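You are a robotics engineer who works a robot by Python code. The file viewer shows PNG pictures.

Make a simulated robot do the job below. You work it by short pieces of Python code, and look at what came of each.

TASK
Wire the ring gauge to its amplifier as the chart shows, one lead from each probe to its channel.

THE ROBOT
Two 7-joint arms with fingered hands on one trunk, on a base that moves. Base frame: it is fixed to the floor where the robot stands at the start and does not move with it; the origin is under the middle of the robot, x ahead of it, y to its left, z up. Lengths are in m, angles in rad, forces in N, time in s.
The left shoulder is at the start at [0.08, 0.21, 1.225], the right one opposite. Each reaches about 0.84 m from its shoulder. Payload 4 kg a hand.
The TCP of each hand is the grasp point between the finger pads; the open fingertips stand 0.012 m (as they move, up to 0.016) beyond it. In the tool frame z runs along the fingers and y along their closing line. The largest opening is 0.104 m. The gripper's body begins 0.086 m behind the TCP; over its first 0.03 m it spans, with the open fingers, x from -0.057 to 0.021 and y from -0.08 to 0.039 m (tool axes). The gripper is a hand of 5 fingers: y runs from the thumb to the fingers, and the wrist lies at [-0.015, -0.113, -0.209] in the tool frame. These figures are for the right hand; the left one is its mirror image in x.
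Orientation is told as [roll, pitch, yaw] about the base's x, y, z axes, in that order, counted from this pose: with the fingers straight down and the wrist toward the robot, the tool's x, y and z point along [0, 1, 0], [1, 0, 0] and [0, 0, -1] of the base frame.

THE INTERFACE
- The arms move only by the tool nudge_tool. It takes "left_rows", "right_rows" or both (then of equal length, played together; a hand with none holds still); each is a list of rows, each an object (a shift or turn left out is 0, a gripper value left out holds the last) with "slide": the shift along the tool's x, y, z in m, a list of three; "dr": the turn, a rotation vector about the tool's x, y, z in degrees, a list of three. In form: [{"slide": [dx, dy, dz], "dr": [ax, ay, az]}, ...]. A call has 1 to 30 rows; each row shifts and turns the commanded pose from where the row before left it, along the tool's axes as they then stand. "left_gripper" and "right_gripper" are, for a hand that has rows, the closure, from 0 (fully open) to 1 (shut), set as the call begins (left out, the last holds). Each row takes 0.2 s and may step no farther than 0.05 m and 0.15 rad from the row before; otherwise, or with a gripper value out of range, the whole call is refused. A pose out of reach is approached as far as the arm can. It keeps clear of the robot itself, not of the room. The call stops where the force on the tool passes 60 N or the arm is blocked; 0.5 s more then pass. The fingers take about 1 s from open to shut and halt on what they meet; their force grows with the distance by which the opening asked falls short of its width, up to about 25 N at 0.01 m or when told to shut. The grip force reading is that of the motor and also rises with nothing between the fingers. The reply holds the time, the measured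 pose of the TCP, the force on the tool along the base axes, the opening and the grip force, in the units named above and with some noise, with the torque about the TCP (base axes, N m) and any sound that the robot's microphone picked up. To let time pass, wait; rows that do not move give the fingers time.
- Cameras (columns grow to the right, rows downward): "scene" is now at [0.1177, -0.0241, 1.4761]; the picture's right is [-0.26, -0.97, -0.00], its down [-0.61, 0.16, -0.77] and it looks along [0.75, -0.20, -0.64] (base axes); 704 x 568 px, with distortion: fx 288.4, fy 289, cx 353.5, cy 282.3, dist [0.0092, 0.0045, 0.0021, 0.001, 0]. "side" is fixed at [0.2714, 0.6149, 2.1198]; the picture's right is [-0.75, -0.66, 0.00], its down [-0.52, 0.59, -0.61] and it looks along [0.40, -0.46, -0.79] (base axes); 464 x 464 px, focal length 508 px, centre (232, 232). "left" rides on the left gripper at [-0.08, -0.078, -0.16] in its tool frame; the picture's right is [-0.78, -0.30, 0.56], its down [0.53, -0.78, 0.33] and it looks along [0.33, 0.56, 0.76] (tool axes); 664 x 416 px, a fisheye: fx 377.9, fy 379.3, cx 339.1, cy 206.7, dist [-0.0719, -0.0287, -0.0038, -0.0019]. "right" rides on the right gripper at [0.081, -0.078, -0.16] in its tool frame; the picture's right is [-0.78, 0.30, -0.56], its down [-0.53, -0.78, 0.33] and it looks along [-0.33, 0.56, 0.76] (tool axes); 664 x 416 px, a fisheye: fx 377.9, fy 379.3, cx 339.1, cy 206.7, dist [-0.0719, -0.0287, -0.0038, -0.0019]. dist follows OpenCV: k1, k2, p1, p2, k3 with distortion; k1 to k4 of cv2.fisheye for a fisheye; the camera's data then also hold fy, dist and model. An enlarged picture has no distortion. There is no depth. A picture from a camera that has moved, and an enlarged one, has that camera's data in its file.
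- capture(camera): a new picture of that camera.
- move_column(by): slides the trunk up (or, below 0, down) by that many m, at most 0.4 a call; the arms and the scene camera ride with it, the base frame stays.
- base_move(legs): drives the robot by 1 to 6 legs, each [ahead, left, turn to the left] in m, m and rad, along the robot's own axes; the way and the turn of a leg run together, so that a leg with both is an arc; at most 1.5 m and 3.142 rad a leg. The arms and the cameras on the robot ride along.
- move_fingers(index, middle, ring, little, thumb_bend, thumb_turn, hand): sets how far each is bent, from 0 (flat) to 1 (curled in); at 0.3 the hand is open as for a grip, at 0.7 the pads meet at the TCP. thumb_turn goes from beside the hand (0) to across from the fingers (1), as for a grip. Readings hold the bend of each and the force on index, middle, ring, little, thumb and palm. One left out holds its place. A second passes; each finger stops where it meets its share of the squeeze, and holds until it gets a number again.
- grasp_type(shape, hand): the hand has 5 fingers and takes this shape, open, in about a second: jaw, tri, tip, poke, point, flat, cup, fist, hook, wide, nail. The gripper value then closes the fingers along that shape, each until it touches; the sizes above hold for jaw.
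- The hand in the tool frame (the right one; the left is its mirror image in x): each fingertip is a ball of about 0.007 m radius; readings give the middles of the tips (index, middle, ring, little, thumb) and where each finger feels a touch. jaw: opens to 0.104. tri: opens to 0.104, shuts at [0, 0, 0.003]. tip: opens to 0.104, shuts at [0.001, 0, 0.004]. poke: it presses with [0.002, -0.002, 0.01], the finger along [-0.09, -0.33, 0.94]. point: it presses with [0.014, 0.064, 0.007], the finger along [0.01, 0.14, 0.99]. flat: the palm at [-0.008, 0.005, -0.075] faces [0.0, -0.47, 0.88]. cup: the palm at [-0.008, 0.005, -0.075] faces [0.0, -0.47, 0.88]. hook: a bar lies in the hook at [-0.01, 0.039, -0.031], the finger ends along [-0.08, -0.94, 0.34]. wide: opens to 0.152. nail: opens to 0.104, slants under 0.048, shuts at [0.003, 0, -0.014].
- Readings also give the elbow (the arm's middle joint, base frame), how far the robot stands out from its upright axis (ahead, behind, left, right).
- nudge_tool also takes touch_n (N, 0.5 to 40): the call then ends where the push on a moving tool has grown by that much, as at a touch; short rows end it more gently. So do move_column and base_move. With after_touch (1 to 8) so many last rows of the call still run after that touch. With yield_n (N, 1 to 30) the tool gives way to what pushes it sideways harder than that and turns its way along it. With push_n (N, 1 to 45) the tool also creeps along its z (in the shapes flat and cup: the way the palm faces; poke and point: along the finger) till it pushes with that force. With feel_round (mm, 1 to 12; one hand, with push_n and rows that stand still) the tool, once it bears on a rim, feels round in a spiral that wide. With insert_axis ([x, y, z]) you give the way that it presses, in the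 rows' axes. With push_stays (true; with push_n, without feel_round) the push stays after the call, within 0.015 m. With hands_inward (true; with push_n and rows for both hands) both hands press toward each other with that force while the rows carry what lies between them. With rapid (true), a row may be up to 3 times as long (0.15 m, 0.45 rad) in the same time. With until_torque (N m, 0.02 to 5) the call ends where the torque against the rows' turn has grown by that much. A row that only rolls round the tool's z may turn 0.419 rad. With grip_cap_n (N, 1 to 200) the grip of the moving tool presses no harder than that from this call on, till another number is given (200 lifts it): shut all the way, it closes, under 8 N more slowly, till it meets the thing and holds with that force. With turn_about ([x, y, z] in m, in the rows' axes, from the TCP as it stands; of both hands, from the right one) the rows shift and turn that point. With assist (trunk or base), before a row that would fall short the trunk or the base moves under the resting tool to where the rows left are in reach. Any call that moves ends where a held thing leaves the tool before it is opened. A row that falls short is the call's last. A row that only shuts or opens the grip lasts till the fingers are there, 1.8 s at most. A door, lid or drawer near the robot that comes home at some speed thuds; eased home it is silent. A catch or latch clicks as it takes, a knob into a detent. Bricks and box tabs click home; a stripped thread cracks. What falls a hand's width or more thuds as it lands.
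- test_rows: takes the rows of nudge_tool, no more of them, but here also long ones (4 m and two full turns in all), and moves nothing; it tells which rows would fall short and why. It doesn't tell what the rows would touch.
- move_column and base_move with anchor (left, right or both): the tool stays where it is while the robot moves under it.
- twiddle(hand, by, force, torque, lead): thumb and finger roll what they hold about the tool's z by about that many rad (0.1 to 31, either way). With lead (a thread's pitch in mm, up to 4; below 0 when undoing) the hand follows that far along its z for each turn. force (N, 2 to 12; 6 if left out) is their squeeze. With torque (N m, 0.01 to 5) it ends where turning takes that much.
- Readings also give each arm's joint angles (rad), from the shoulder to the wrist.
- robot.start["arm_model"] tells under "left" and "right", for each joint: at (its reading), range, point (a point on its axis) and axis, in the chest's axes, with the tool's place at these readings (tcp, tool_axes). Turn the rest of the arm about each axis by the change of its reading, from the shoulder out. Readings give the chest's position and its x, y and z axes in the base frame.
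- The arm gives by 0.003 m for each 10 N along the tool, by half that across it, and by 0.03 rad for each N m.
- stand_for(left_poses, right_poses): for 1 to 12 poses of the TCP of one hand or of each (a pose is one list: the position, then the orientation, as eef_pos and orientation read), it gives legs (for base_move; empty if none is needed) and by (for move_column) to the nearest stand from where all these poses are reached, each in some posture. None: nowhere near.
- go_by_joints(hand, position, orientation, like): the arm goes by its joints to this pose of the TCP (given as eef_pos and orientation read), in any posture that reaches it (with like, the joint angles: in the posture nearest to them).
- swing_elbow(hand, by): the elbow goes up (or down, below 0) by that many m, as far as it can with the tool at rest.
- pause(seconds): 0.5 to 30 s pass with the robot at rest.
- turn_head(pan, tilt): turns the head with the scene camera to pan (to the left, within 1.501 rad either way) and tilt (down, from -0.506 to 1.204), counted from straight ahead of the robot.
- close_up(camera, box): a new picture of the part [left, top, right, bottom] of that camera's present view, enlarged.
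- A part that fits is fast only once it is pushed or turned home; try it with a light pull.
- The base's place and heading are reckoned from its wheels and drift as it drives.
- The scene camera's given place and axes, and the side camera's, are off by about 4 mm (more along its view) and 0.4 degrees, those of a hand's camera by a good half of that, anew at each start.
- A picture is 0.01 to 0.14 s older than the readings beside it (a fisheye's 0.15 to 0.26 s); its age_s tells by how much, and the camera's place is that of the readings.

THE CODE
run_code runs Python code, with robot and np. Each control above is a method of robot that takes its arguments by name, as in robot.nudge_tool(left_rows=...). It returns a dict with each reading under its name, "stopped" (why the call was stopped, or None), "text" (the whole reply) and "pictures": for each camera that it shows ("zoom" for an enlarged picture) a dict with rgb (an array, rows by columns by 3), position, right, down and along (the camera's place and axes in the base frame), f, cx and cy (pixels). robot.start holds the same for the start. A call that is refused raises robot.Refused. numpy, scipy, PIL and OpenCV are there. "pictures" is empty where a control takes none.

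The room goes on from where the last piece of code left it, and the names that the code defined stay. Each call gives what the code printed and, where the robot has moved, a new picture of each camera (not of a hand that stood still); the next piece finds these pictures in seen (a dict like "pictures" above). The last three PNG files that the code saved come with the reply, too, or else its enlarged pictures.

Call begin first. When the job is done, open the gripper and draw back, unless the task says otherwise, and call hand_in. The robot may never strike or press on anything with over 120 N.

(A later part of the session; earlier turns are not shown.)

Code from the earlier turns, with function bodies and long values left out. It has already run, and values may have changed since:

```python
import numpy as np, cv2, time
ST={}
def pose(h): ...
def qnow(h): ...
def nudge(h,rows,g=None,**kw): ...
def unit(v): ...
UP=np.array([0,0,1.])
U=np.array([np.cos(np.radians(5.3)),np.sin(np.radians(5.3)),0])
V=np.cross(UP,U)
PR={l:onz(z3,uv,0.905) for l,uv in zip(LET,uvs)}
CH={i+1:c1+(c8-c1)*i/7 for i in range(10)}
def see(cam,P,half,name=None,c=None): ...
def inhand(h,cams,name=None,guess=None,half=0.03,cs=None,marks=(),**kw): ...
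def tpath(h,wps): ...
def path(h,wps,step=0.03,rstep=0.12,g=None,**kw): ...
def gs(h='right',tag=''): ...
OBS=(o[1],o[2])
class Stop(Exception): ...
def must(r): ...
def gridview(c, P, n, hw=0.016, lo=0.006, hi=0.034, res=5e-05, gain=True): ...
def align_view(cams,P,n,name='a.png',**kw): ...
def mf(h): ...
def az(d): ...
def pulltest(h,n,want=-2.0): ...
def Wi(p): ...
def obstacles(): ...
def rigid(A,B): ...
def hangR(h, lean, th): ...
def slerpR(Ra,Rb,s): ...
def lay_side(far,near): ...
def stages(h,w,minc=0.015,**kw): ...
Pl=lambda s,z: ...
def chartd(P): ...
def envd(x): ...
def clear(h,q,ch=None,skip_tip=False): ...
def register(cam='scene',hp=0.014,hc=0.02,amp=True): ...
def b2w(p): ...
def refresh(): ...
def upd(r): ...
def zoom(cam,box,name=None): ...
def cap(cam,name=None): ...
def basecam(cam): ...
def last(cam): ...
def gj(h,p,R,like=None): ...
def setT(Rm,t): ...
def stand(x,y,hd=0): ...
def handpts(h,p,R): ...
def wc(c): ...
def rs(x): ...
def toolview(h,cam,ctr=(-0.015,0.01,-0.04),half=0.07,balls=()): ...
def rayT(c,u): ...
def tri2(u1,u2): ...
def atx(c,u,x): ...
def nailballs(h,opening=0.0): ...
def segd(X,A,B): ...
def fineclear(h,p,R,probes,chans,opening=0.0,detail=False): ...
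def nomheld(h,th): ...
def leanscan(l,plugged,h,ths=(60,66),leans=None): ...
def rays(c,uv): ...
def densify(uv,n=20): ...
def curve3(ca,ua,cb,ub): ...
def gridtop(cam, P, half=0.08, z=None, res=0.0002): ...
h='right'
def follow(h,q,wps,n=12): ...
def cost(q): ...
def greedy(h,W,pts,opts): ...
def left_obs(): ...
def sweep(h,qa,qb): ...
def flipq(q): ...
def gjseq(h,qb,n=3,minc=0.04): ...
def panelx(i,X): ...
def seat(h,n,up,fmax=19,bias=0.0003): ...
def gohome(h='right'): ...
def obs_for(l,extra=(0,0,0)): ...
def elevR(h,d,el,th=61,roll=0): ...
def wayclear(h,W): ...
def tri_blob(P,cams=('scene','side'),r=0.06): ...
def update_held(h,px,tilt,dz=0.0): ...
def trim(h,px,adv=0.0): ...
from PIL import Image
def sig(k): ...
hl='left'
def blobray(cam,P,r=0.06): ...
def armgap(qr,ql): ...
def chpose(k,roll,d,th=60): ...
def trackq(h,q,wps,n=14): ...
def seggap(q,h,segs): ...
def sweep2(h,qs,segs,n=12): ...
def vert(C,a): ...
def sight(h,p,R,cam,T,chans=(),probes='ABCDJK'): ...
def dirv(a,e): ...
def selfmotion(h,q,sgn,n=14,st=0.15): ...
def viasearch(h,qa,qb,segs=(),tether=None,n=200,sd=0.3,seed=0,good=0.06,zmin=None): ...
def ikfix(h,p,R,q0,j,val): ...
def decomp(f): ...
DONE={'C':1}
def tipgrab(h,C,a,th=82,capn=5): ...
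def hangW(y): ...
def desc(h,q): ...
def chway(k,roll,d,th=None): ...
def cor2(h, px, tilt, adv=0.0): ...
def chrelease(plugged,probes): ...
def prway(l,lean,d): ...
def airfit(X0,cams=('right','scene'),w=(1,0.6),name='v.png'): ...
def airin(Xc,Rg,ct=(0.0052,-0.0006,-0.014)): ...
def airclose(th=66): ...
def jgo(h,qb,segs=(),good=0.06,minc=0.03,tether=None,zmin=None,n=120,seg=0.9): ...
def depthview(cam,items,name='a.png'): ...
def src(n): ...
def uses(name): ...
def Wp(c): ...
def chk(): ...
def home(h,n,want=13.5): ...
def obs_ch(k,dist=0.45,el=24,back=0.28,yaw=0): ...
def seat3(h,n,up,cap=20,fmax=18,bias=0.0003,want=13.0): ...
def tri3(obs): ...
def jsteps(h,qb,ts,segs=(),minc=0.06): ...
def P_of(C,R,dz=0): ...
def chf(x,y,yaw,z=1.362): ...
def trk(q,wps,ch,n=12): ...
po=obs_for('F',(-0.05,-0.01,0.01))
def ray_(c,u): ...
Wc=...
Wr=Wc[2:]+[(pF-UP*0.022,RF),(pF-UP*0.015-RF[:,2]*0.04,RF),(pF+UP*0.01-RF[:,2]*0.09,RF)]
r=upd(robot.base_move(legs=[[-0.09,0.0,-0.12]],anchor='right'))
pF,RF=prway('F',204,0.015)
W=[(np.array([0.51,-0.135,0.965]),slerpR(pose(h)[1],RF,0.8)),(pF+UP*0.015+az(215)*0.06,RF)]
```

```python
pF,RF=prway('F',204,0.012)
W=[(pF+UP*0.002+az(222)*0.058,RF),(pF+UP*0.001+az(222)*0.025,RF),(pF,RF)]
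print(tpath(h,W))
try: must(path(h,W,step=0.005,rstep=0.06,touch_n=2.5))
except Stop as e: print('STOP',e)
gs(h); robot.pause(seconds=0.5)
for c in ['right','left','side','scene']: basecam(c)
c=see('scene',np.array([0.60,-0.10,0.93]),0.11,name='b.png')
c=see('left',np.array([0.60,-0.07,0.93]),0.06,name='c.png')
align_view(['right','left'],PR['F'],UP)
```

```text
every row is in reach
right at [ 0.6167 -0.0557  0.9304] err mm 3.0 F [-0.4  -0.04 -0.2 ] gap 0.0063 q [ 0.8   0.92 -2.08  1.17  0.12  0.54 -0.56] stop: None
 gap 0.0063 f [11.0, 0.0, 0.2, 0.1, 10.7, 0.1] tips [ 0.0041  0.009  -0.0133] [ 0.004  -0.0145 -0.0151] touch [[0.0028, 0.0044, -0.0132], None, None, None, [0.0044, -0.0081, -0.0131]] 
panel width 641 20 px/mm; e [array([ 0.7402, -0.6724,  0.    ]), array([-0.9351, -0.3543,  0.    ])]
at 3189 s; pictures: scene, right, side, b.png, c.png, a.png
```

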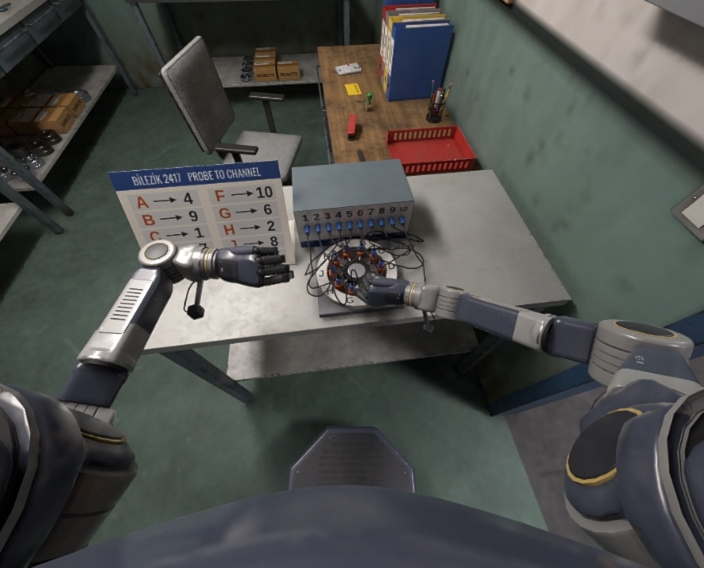

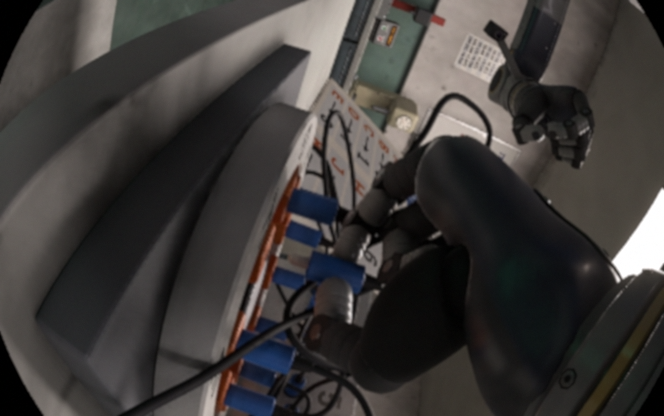

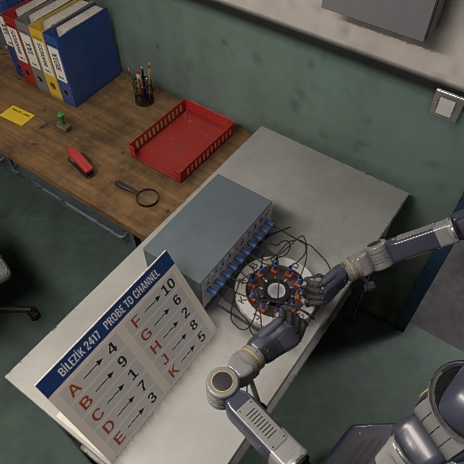

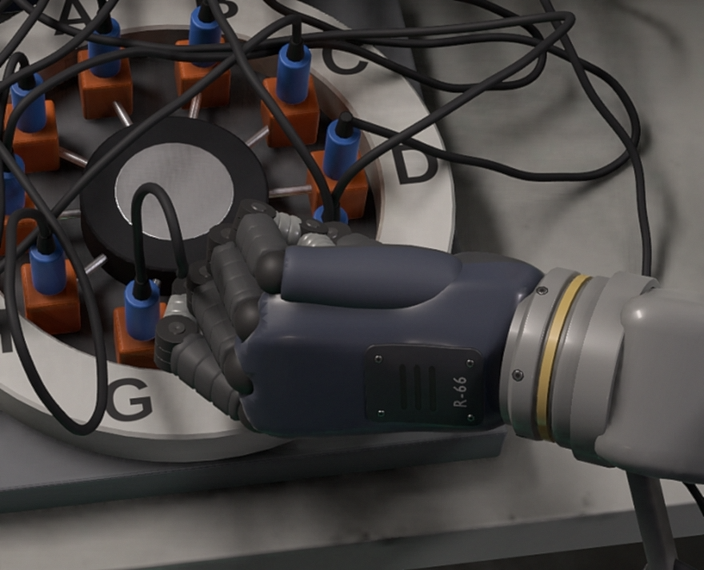

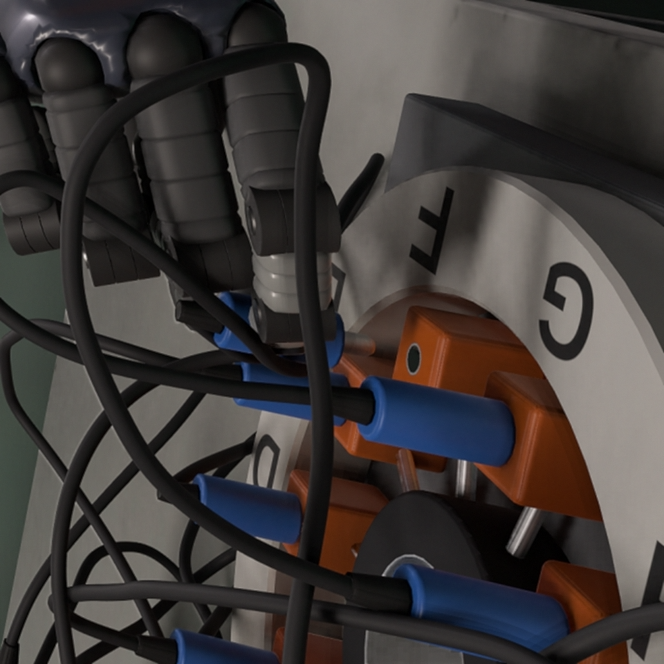

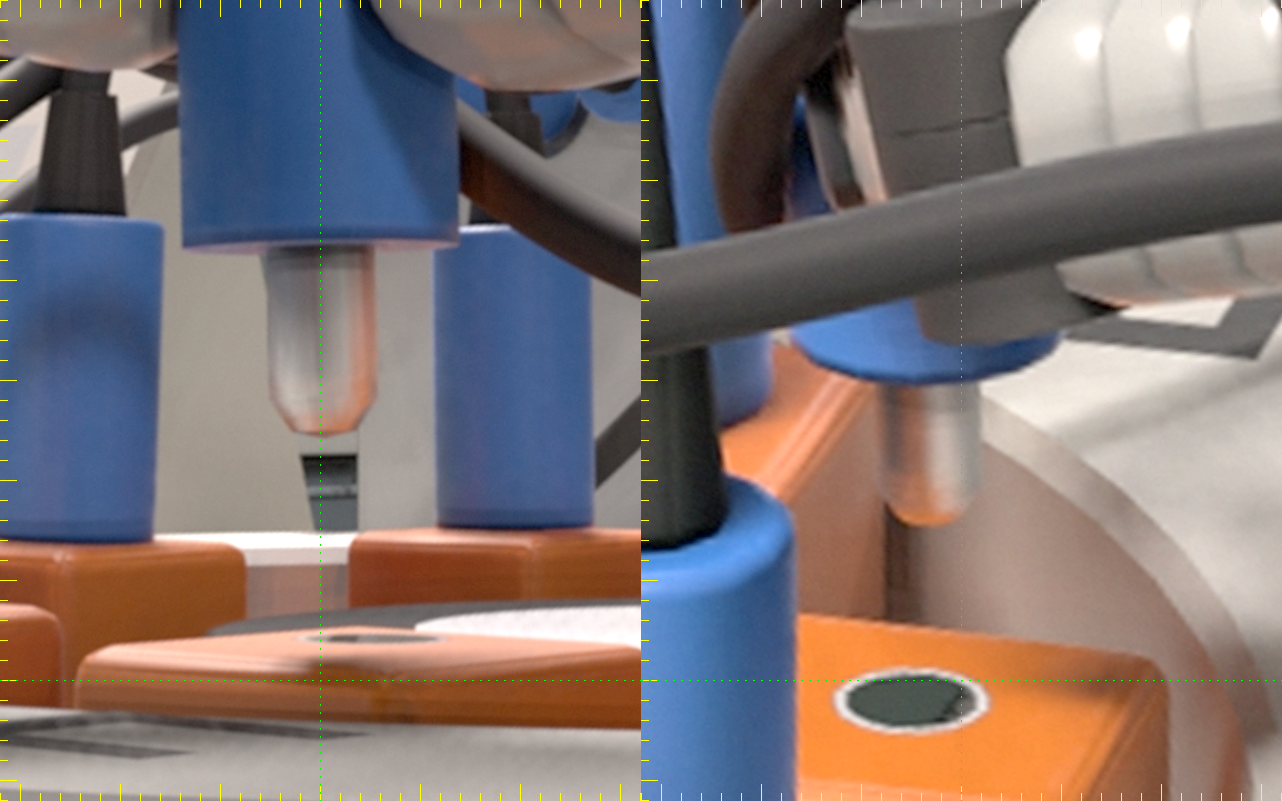

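```python
cor2(h,[-54,20],[0.8,1.2],0.005)
robot.pause(seconds=0.6)
for c in ['right','left']: basecam(c)
align_view(['right','left'],PR['F'],UP); print(mf(h))
c=see('right',PR['F']+UP*0.02,0.05,name='b.png')
```

```text
shift mm [ 1.59 -2.74 -4.69] turn [ 1.8 -0.6  0. ]
panel width 641 20 px/mm; e [array([ 0.7476, -0.6641,  0.    ]), array([-0.9351, -0.3543,  0.    ])]
[-0.68 -0.01  0.03]
at 3191 s; pictures: scene, right, side, a.png, b.png
```

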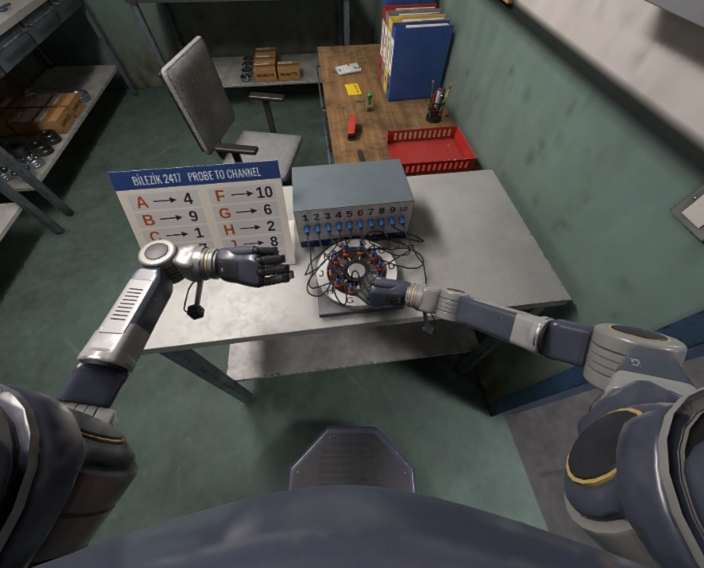

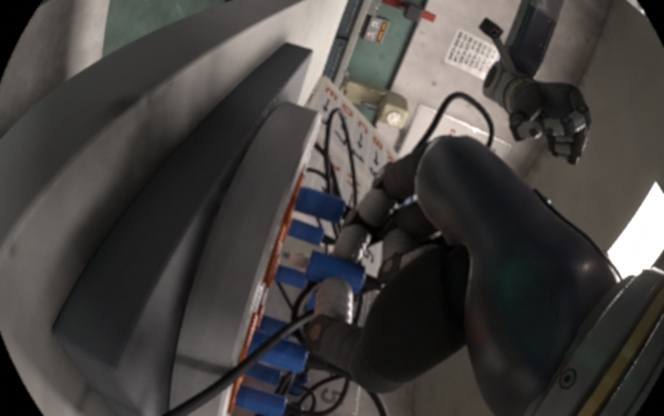

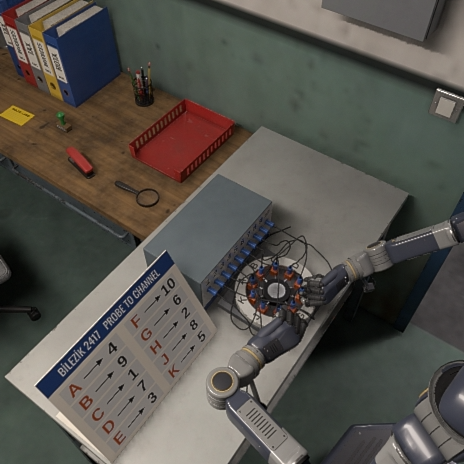

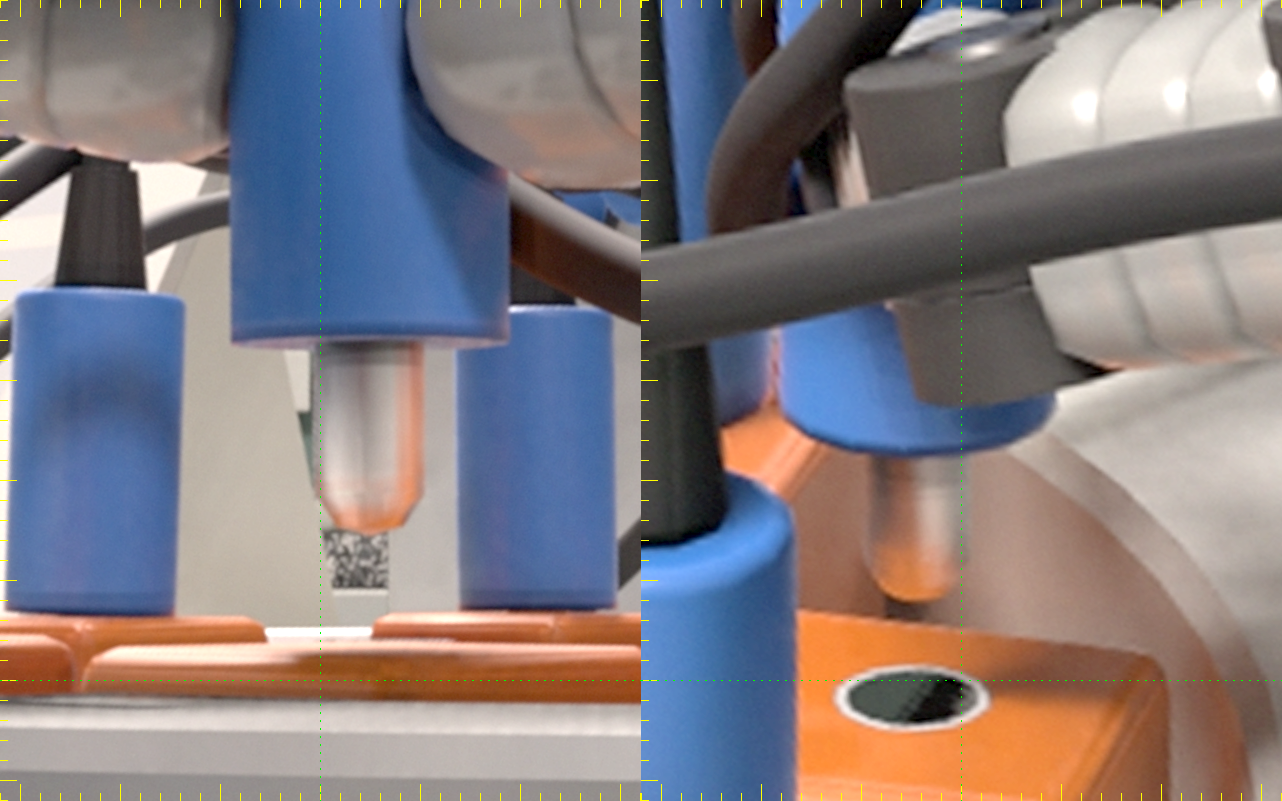

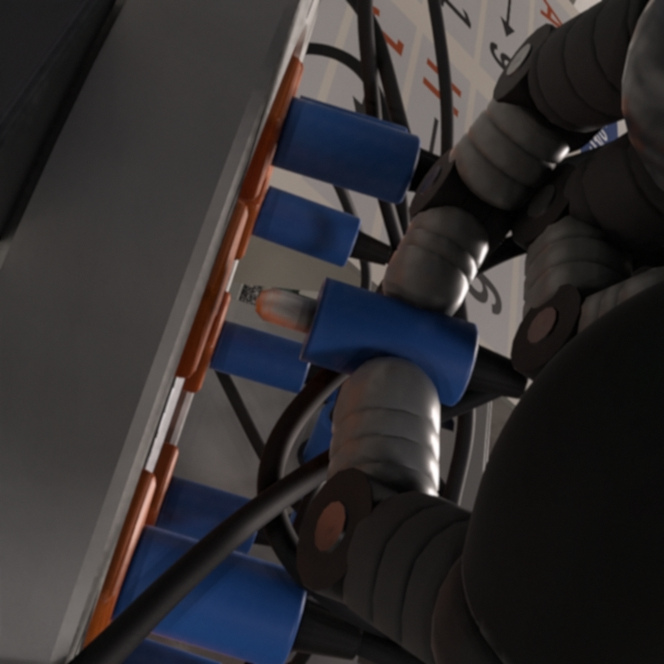

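```python
cor2(h,[-17,6],[0,0],0.0)
robot.pause(seconds=0.6)
for c in ['right','left']: basecam(c)
align_view(['right','left'],PR['F'],UP); print(mf(h))
```

```text
shift mm [ 0.56 -0.64  0.  ] turn [-0.  0.  0.]
panel width 641 20 px/mm; e [array([ 0.7555, -0.6551,  0.    ]), array([-0.9351, -0.3543,  0.    ])]
[-0.32  0.04 -0.14]
at 3192 s; pictures: scene, side, a.png
```

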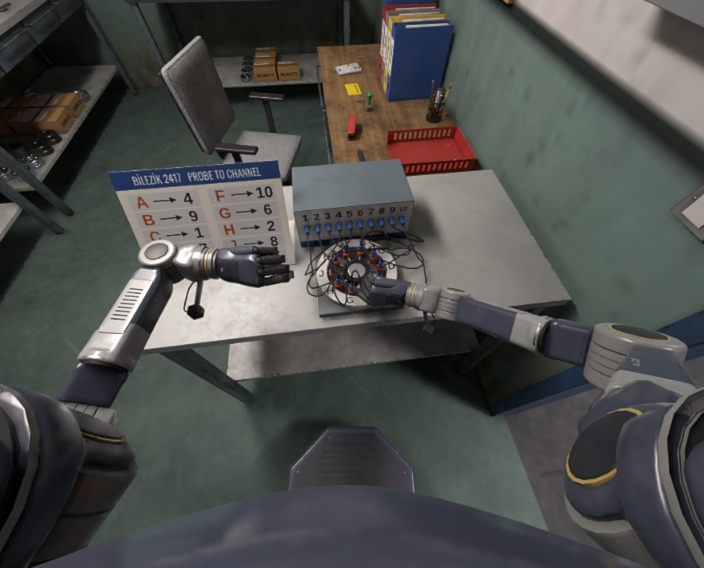

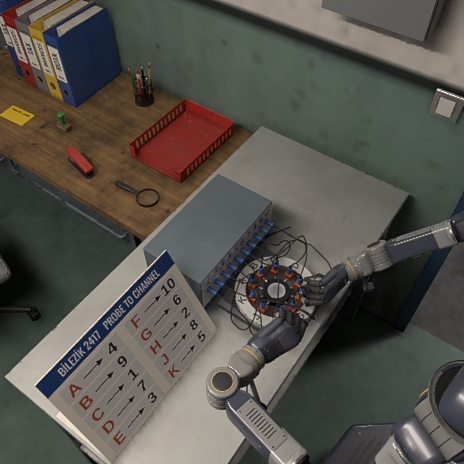

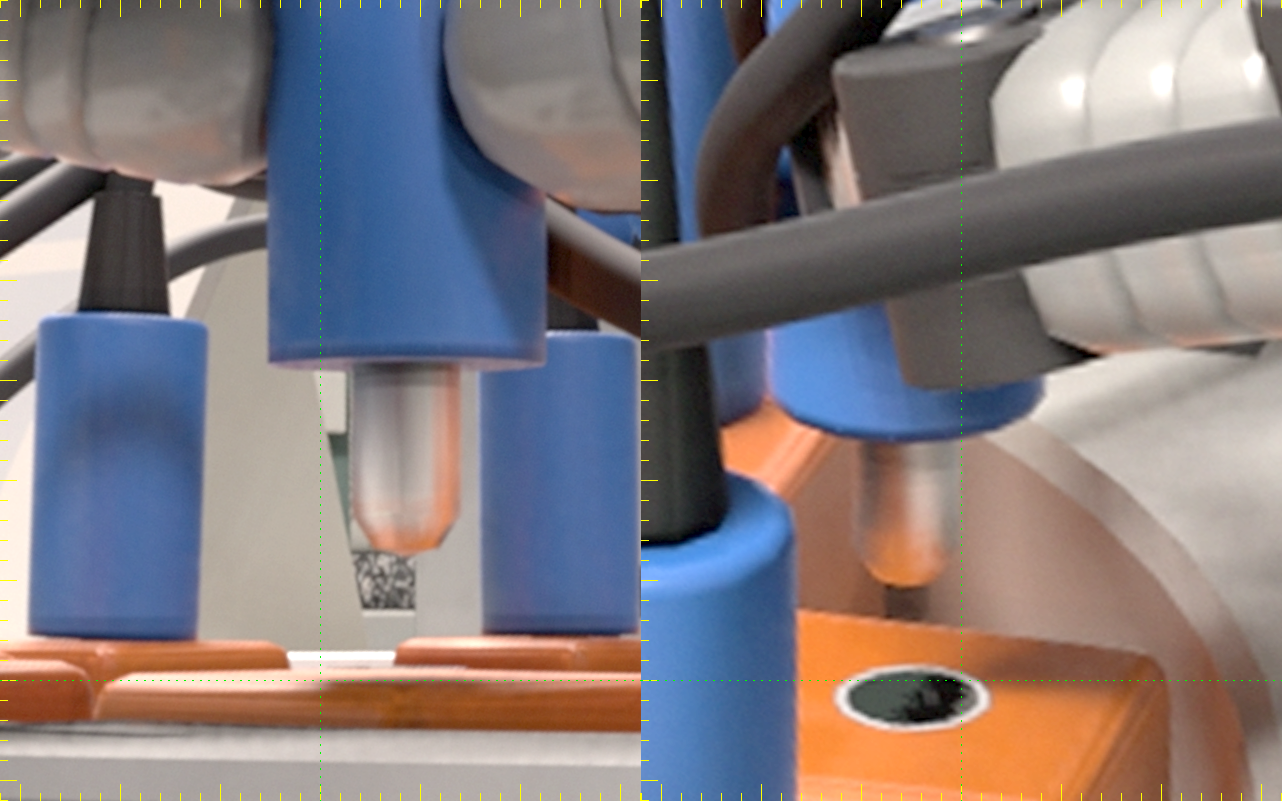

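```python
cor2(h,[6,-3],[0,0],0.0)
try:
    s=seat3(h,UP,0.0057,cap=200,want=14)
except Stop as e: print('STOP',e)
align_view(['right','left'],PR['F'],UP,name='a2.png')
c=see('right',PR['F']+UP*0.015,0.05,name='b.png')
```

```text
shift mm [-0.23  0.19  0.  ] turn [-0.  0.  0.]
  depth 3.9 push 2.1 side 0.9 (thumb -0.8) grip [21.7, 20.6] 
  depth 5.0 push 1.4 side 0.7 (thumb -0.1) grip [16.8, 16.7] 
  depth 7.1 push 3.3 side 0.9 (thumb 0.6) grip [21.9, 22.4] 
  depth 6.2 push 5.2 side 1.1 (thumb 0.9) grip [23.4, 23.3] 
  depth 7.8 push 7.0 side 0.8 (thumb 0.7) grip [24.0, 23.6] 
  depth 8.8 push 9.6 side 0.6 (thumb 0.4) grip [24.1, 23.3] 
  depth 11.9 push 8.3 side 0.3 (thumb -0.1) grip [24.5, 23.5] 
   HEARD snap
  depth 14.3 push 8.7 side 0.2 (thumb -0.0) grip [24.7, 23.8] 
  depth 14.6 push 11.4 side 0.5 (thumb 0.3) grip [24.6, 23.4] 
  depth 14.6 push 12.1 side 0.3 (thumb 0.3) grip [24.5, 23.4] 
  depth 14.8 push 14.6 side 0.2 (thumb 0.0) grip [24.8, 23.6] 
snap True
panel width 641 20 px/mm; e [array([ 0.7513, -0.6599,  0.    ]), array([-0.9346, -0.3558,  0.    ])]
at 3207 s; pictures: scene, right, side, a2.png, b.png
```

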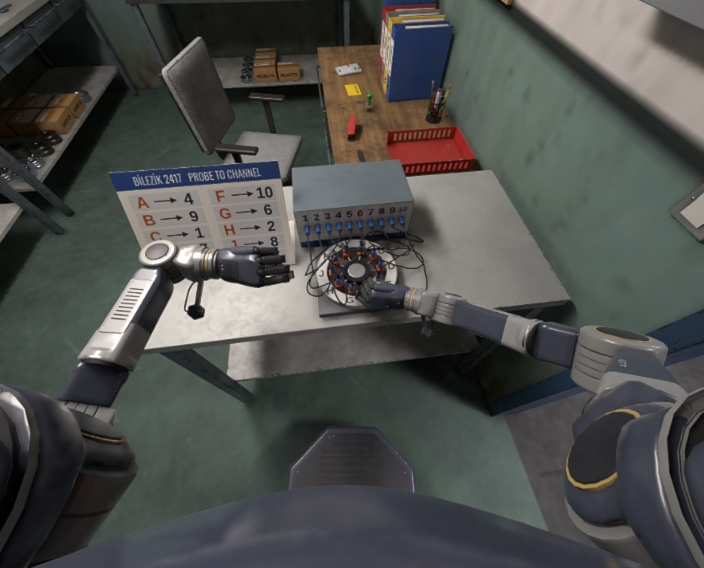

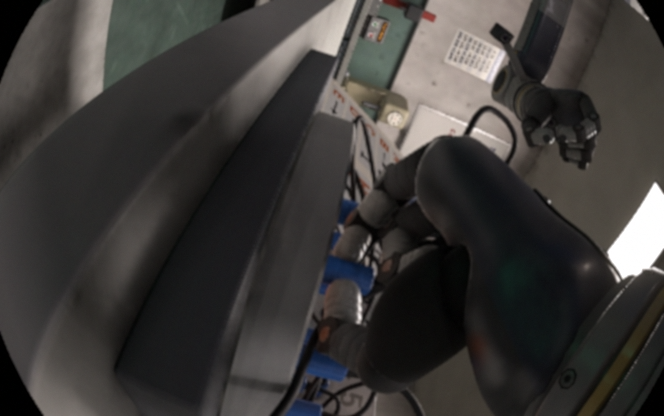

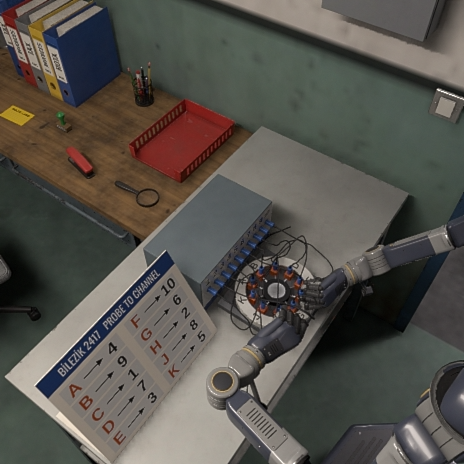

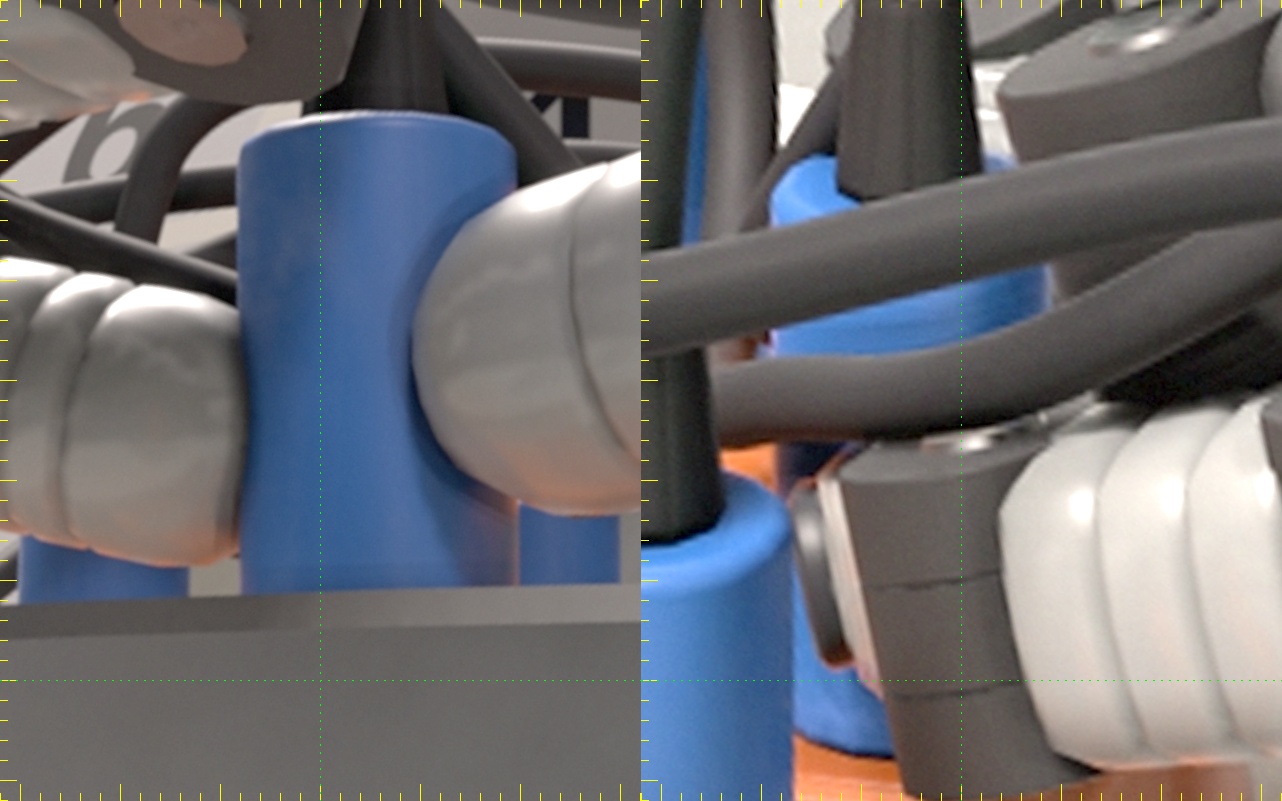

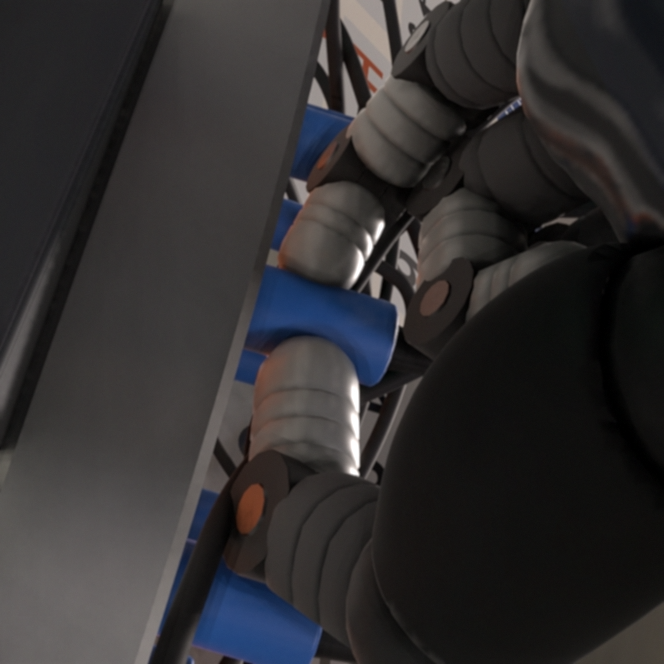

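```python
src('pulltest'); src('release')
try:
    pulltest(h,UP)
    nudge(h,[{}]*3,g=0.83); gs(h); print(mf(h))
    p,R=pose(h); z=R[:,2]; zh=unit(np.array([z[0],z[1],0]))
    W=[(p-zh*0.012+UP*0.002,R),(p-zh*0.03+UP*0.004,R)]
    print(tpath(h,W),[fineclear(h,*w,'ABCDEGHJK',range(1,11),0.018) for w in W])
    must(path(h,W,step=0.004,touch_n=2.0))
except Stop as e: print('STOP',e)
for c in ['right','left','scene']: basecam(c)
c=see('left',np.array([0.59,-0.07,0.93]),0.06,name='c.png')
c=see('right',PR['F']+UP*0.02,0.06,name='b.png')
```

```text
pulltest 
 pose h call 0 binary_subscr =p0 
 range 7 call get_iter for_iter =i 
 mf h call n @ =f 
 f, want 0.6 + bool(<) pop_jump_if_fa jump_forward 
 axial h, n min 0.004 max 0.001 f, want - 0.5 + 3000 / call call unary_negative call =r 
 r get 'heard' call pop_jump_if_tr jump_backward Stop 'sound on pull' call raise_varargs 
 end_for 
 mf h call n @ =f print 'pull %.1f N after %.1f mm' f pose h call 0 binary_subscr p0 - n @ 1000.0 * build_tuple % call 
 f -1.0 bool(>) pop_jump_if_fa Stop 'not fast' call raise_varargs 
 axial h, n 0.0007 call return_const:None
release 
 nudge h build_map build_list 3 * g ('g',) call_kw pose h call unpack_sequenc =p, R 
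 must path h, p R None None build_slice 2 build_tuple binary_subscr 0.012 * - n 0.002 * + R build_tuple p, R None None build_slice 2 build_tuple binary_subscr 0.045 * - n 0.025 * + R build_tuple p, R None None build_slice 2 build_tuple binary_subscr far * - n 0.06 * + R build_tuple build_list 0.01 4 ('step', 'touch_n') call_kw call return_value
pull -1.6 N after 2.3 mm
 gap 0.019 f [0.0, 0.0, 0.0, 0.1, 0.1, 0.0] tips [ 0.0032  0.0158 -0.014 ] [ 0.0032 -0.0168 -0.0154] touch None 
[0.45 0.19 0.99]
every row is in reach [(0.008, 'ring', 4), (0.0102, 'ring', 4)]
right at [ 0.5908 -0.0745  0.9124] err mm 2.4 F [ 0.04 -0.4   0.  ] gap 0.0187 q [ 0.91  0.86 -2.14  1.16  0.11  0.62 -0.63] stop: None
at 3216 s; pictures: scene, right, side, c.png, b.png
```

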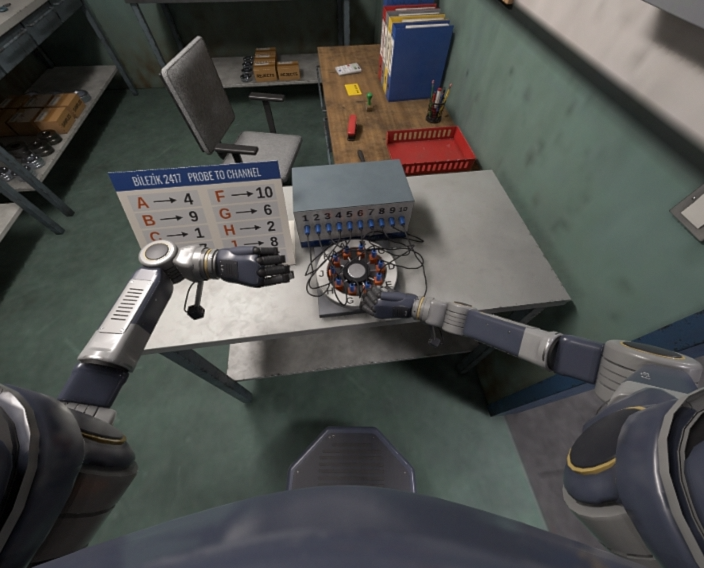

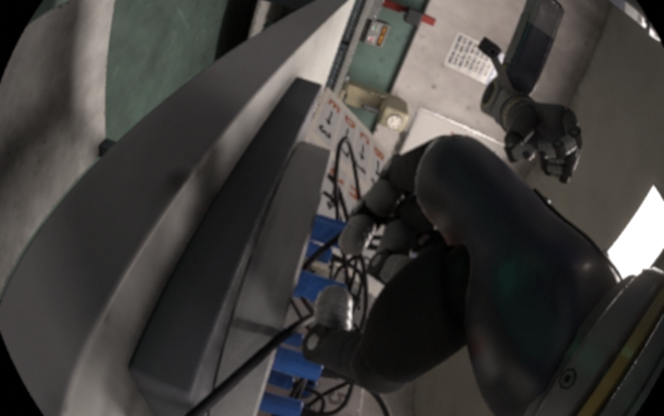

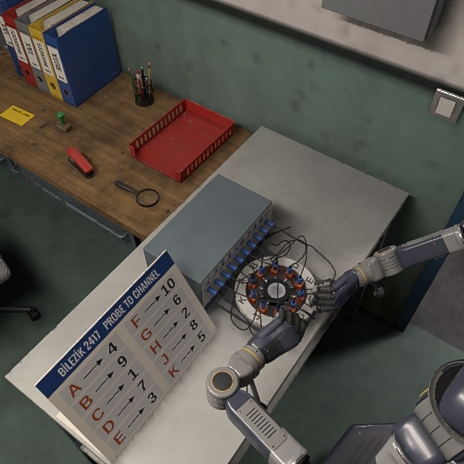

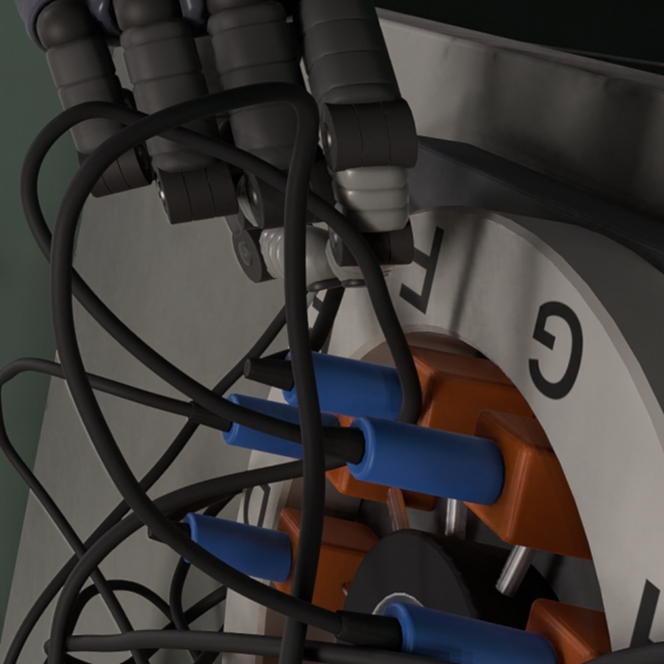

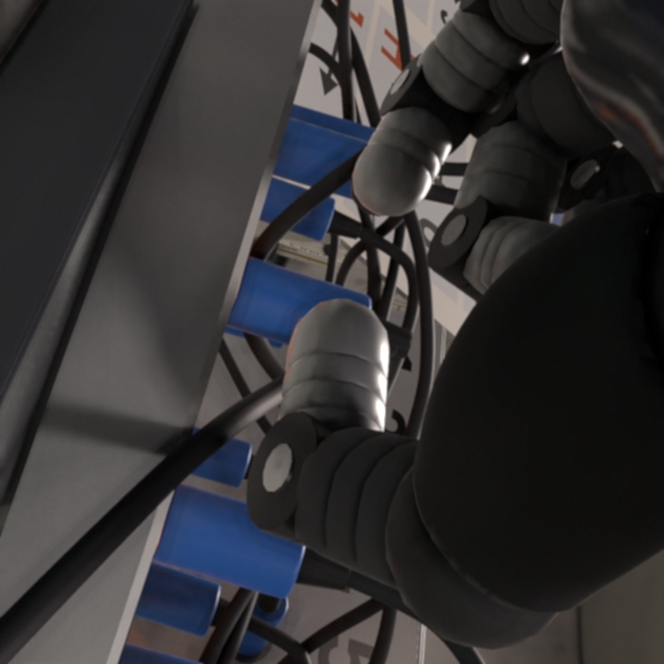

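```python
p,R=pose(h)
W=[(p-zh*0.03+UP*0.012-V*0.005,R),(p-zh*0.06+UP*0.03-V*0.025,R),(p-zh*0.09+UP*0.06-V*0.05,R)]
print(tpath(h,W))
try: must(path(h,W,step=0.005,touch_n=2.0))
except Stop as e: print('STOP',e)
for c in ['right','left','scene','side']: basecam(c)
c=see('scene',np.array([0.70,-0.06,0.93]),0.2,name='c.png')
align_view(['right','left','scene'],PR['F'],UP,name='a2.png')
c=see('right',PR['F']+UP*0.02,0.06,name='b.png')
```

```text
every row is in reach
right at [ 0.5147 -0.1621  0.9709] err mm 1.9 F [-0.83  0.22 -0.7 ] gap 0.0187 q [ 1.32  1.12 -2.36  1.52  0.08  0.69 -0.62] stop: None
panel width 641 20 px/mm; e [array([ 0.7266, -0.6871,  0.    ]), array([-0.935 , -0.3548,  0.    ]), array([-0.1317, -0.9913,  0.    ])]
at 3222 s; pictures: scene, right, side, c.png, a2.png, b.png
```

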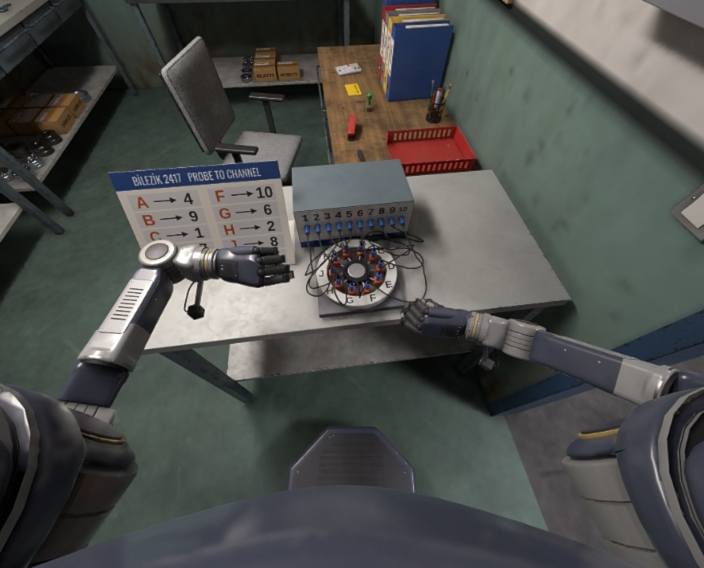

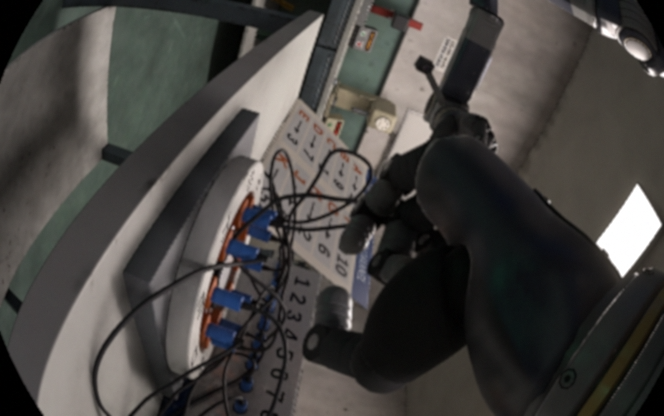

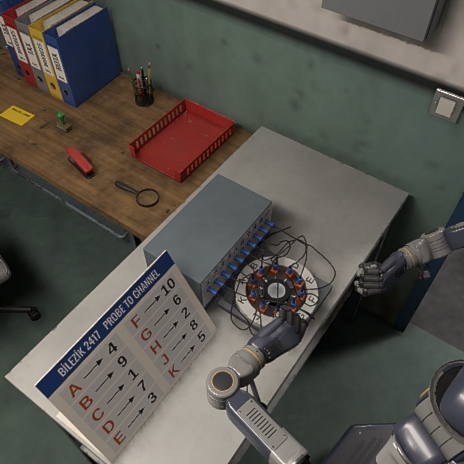

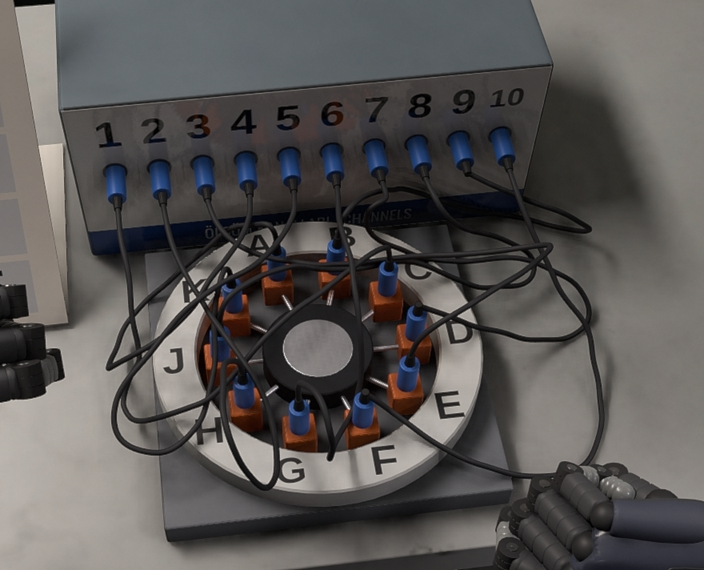

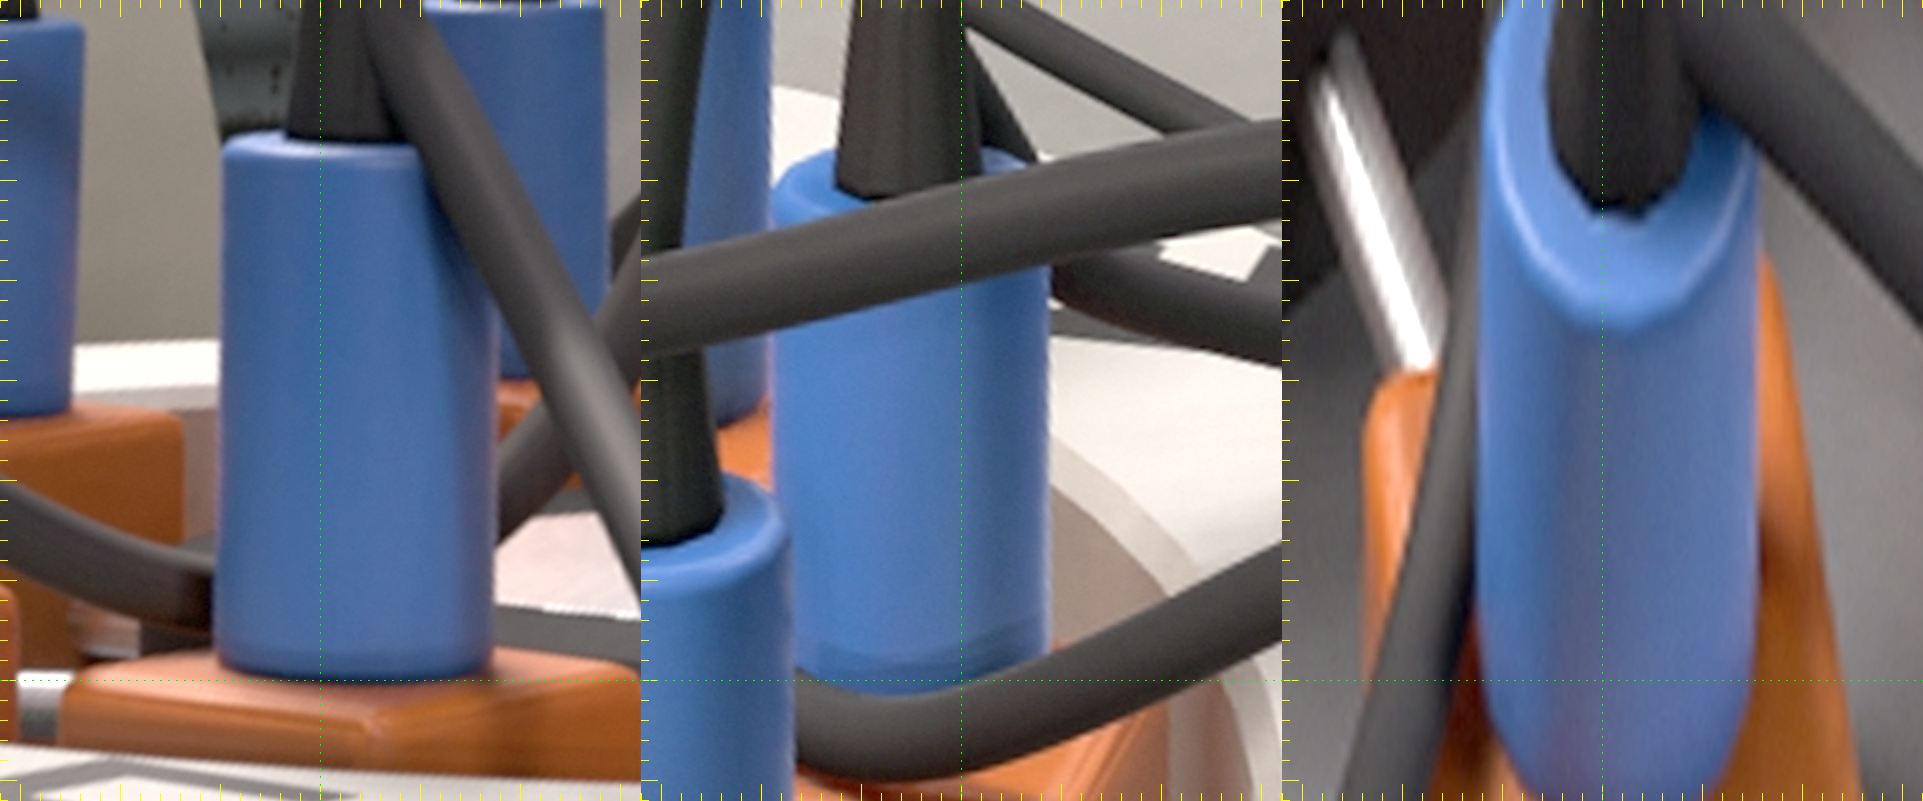

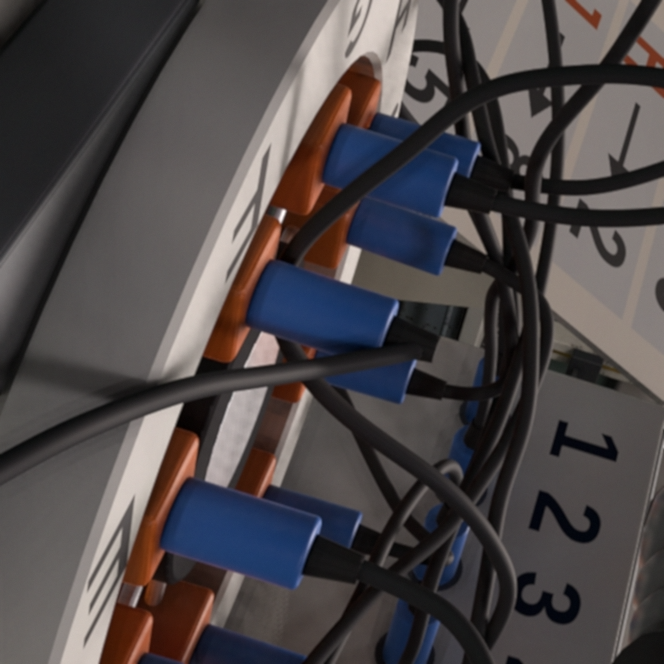

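```python
DONE['F']=10
def montage(items,name,cols=5):
    ims=[]
    for cam,P,n,lab in items:
        c=see(cam,np.array(P)+n*0.013,0.028)
        im,e=gridview(c,P,n,hw=0.014,lo=0.008,hi=0.036,res=1e-4)
        im=np.ascontiguousarray(im); cv2.putText(im,lab,(5,25),cv2.FONT_HERSHEY_SIMPLEX,0.9,(255,255,0),2); ims.append(im)
    rows=[np.hstack(ims[i:i+cols]) for i in range(0,len(ims),cols)]
    Image.fromarray(np.vstack(rows)).save(name)
montage([('right',PR[l],UP,l) for l in 'ABCDEFGHJK'],'a.png')
montage([('left',PR[l],UP,l) for l in 'ABCDEFGHJK'],'b.png')
montage([('side',CH[k],-U,str(k)) for k in range(1,11)],'c.png')
```

```text
at 3222 s; pictures: a.png, b.png, c.png
```

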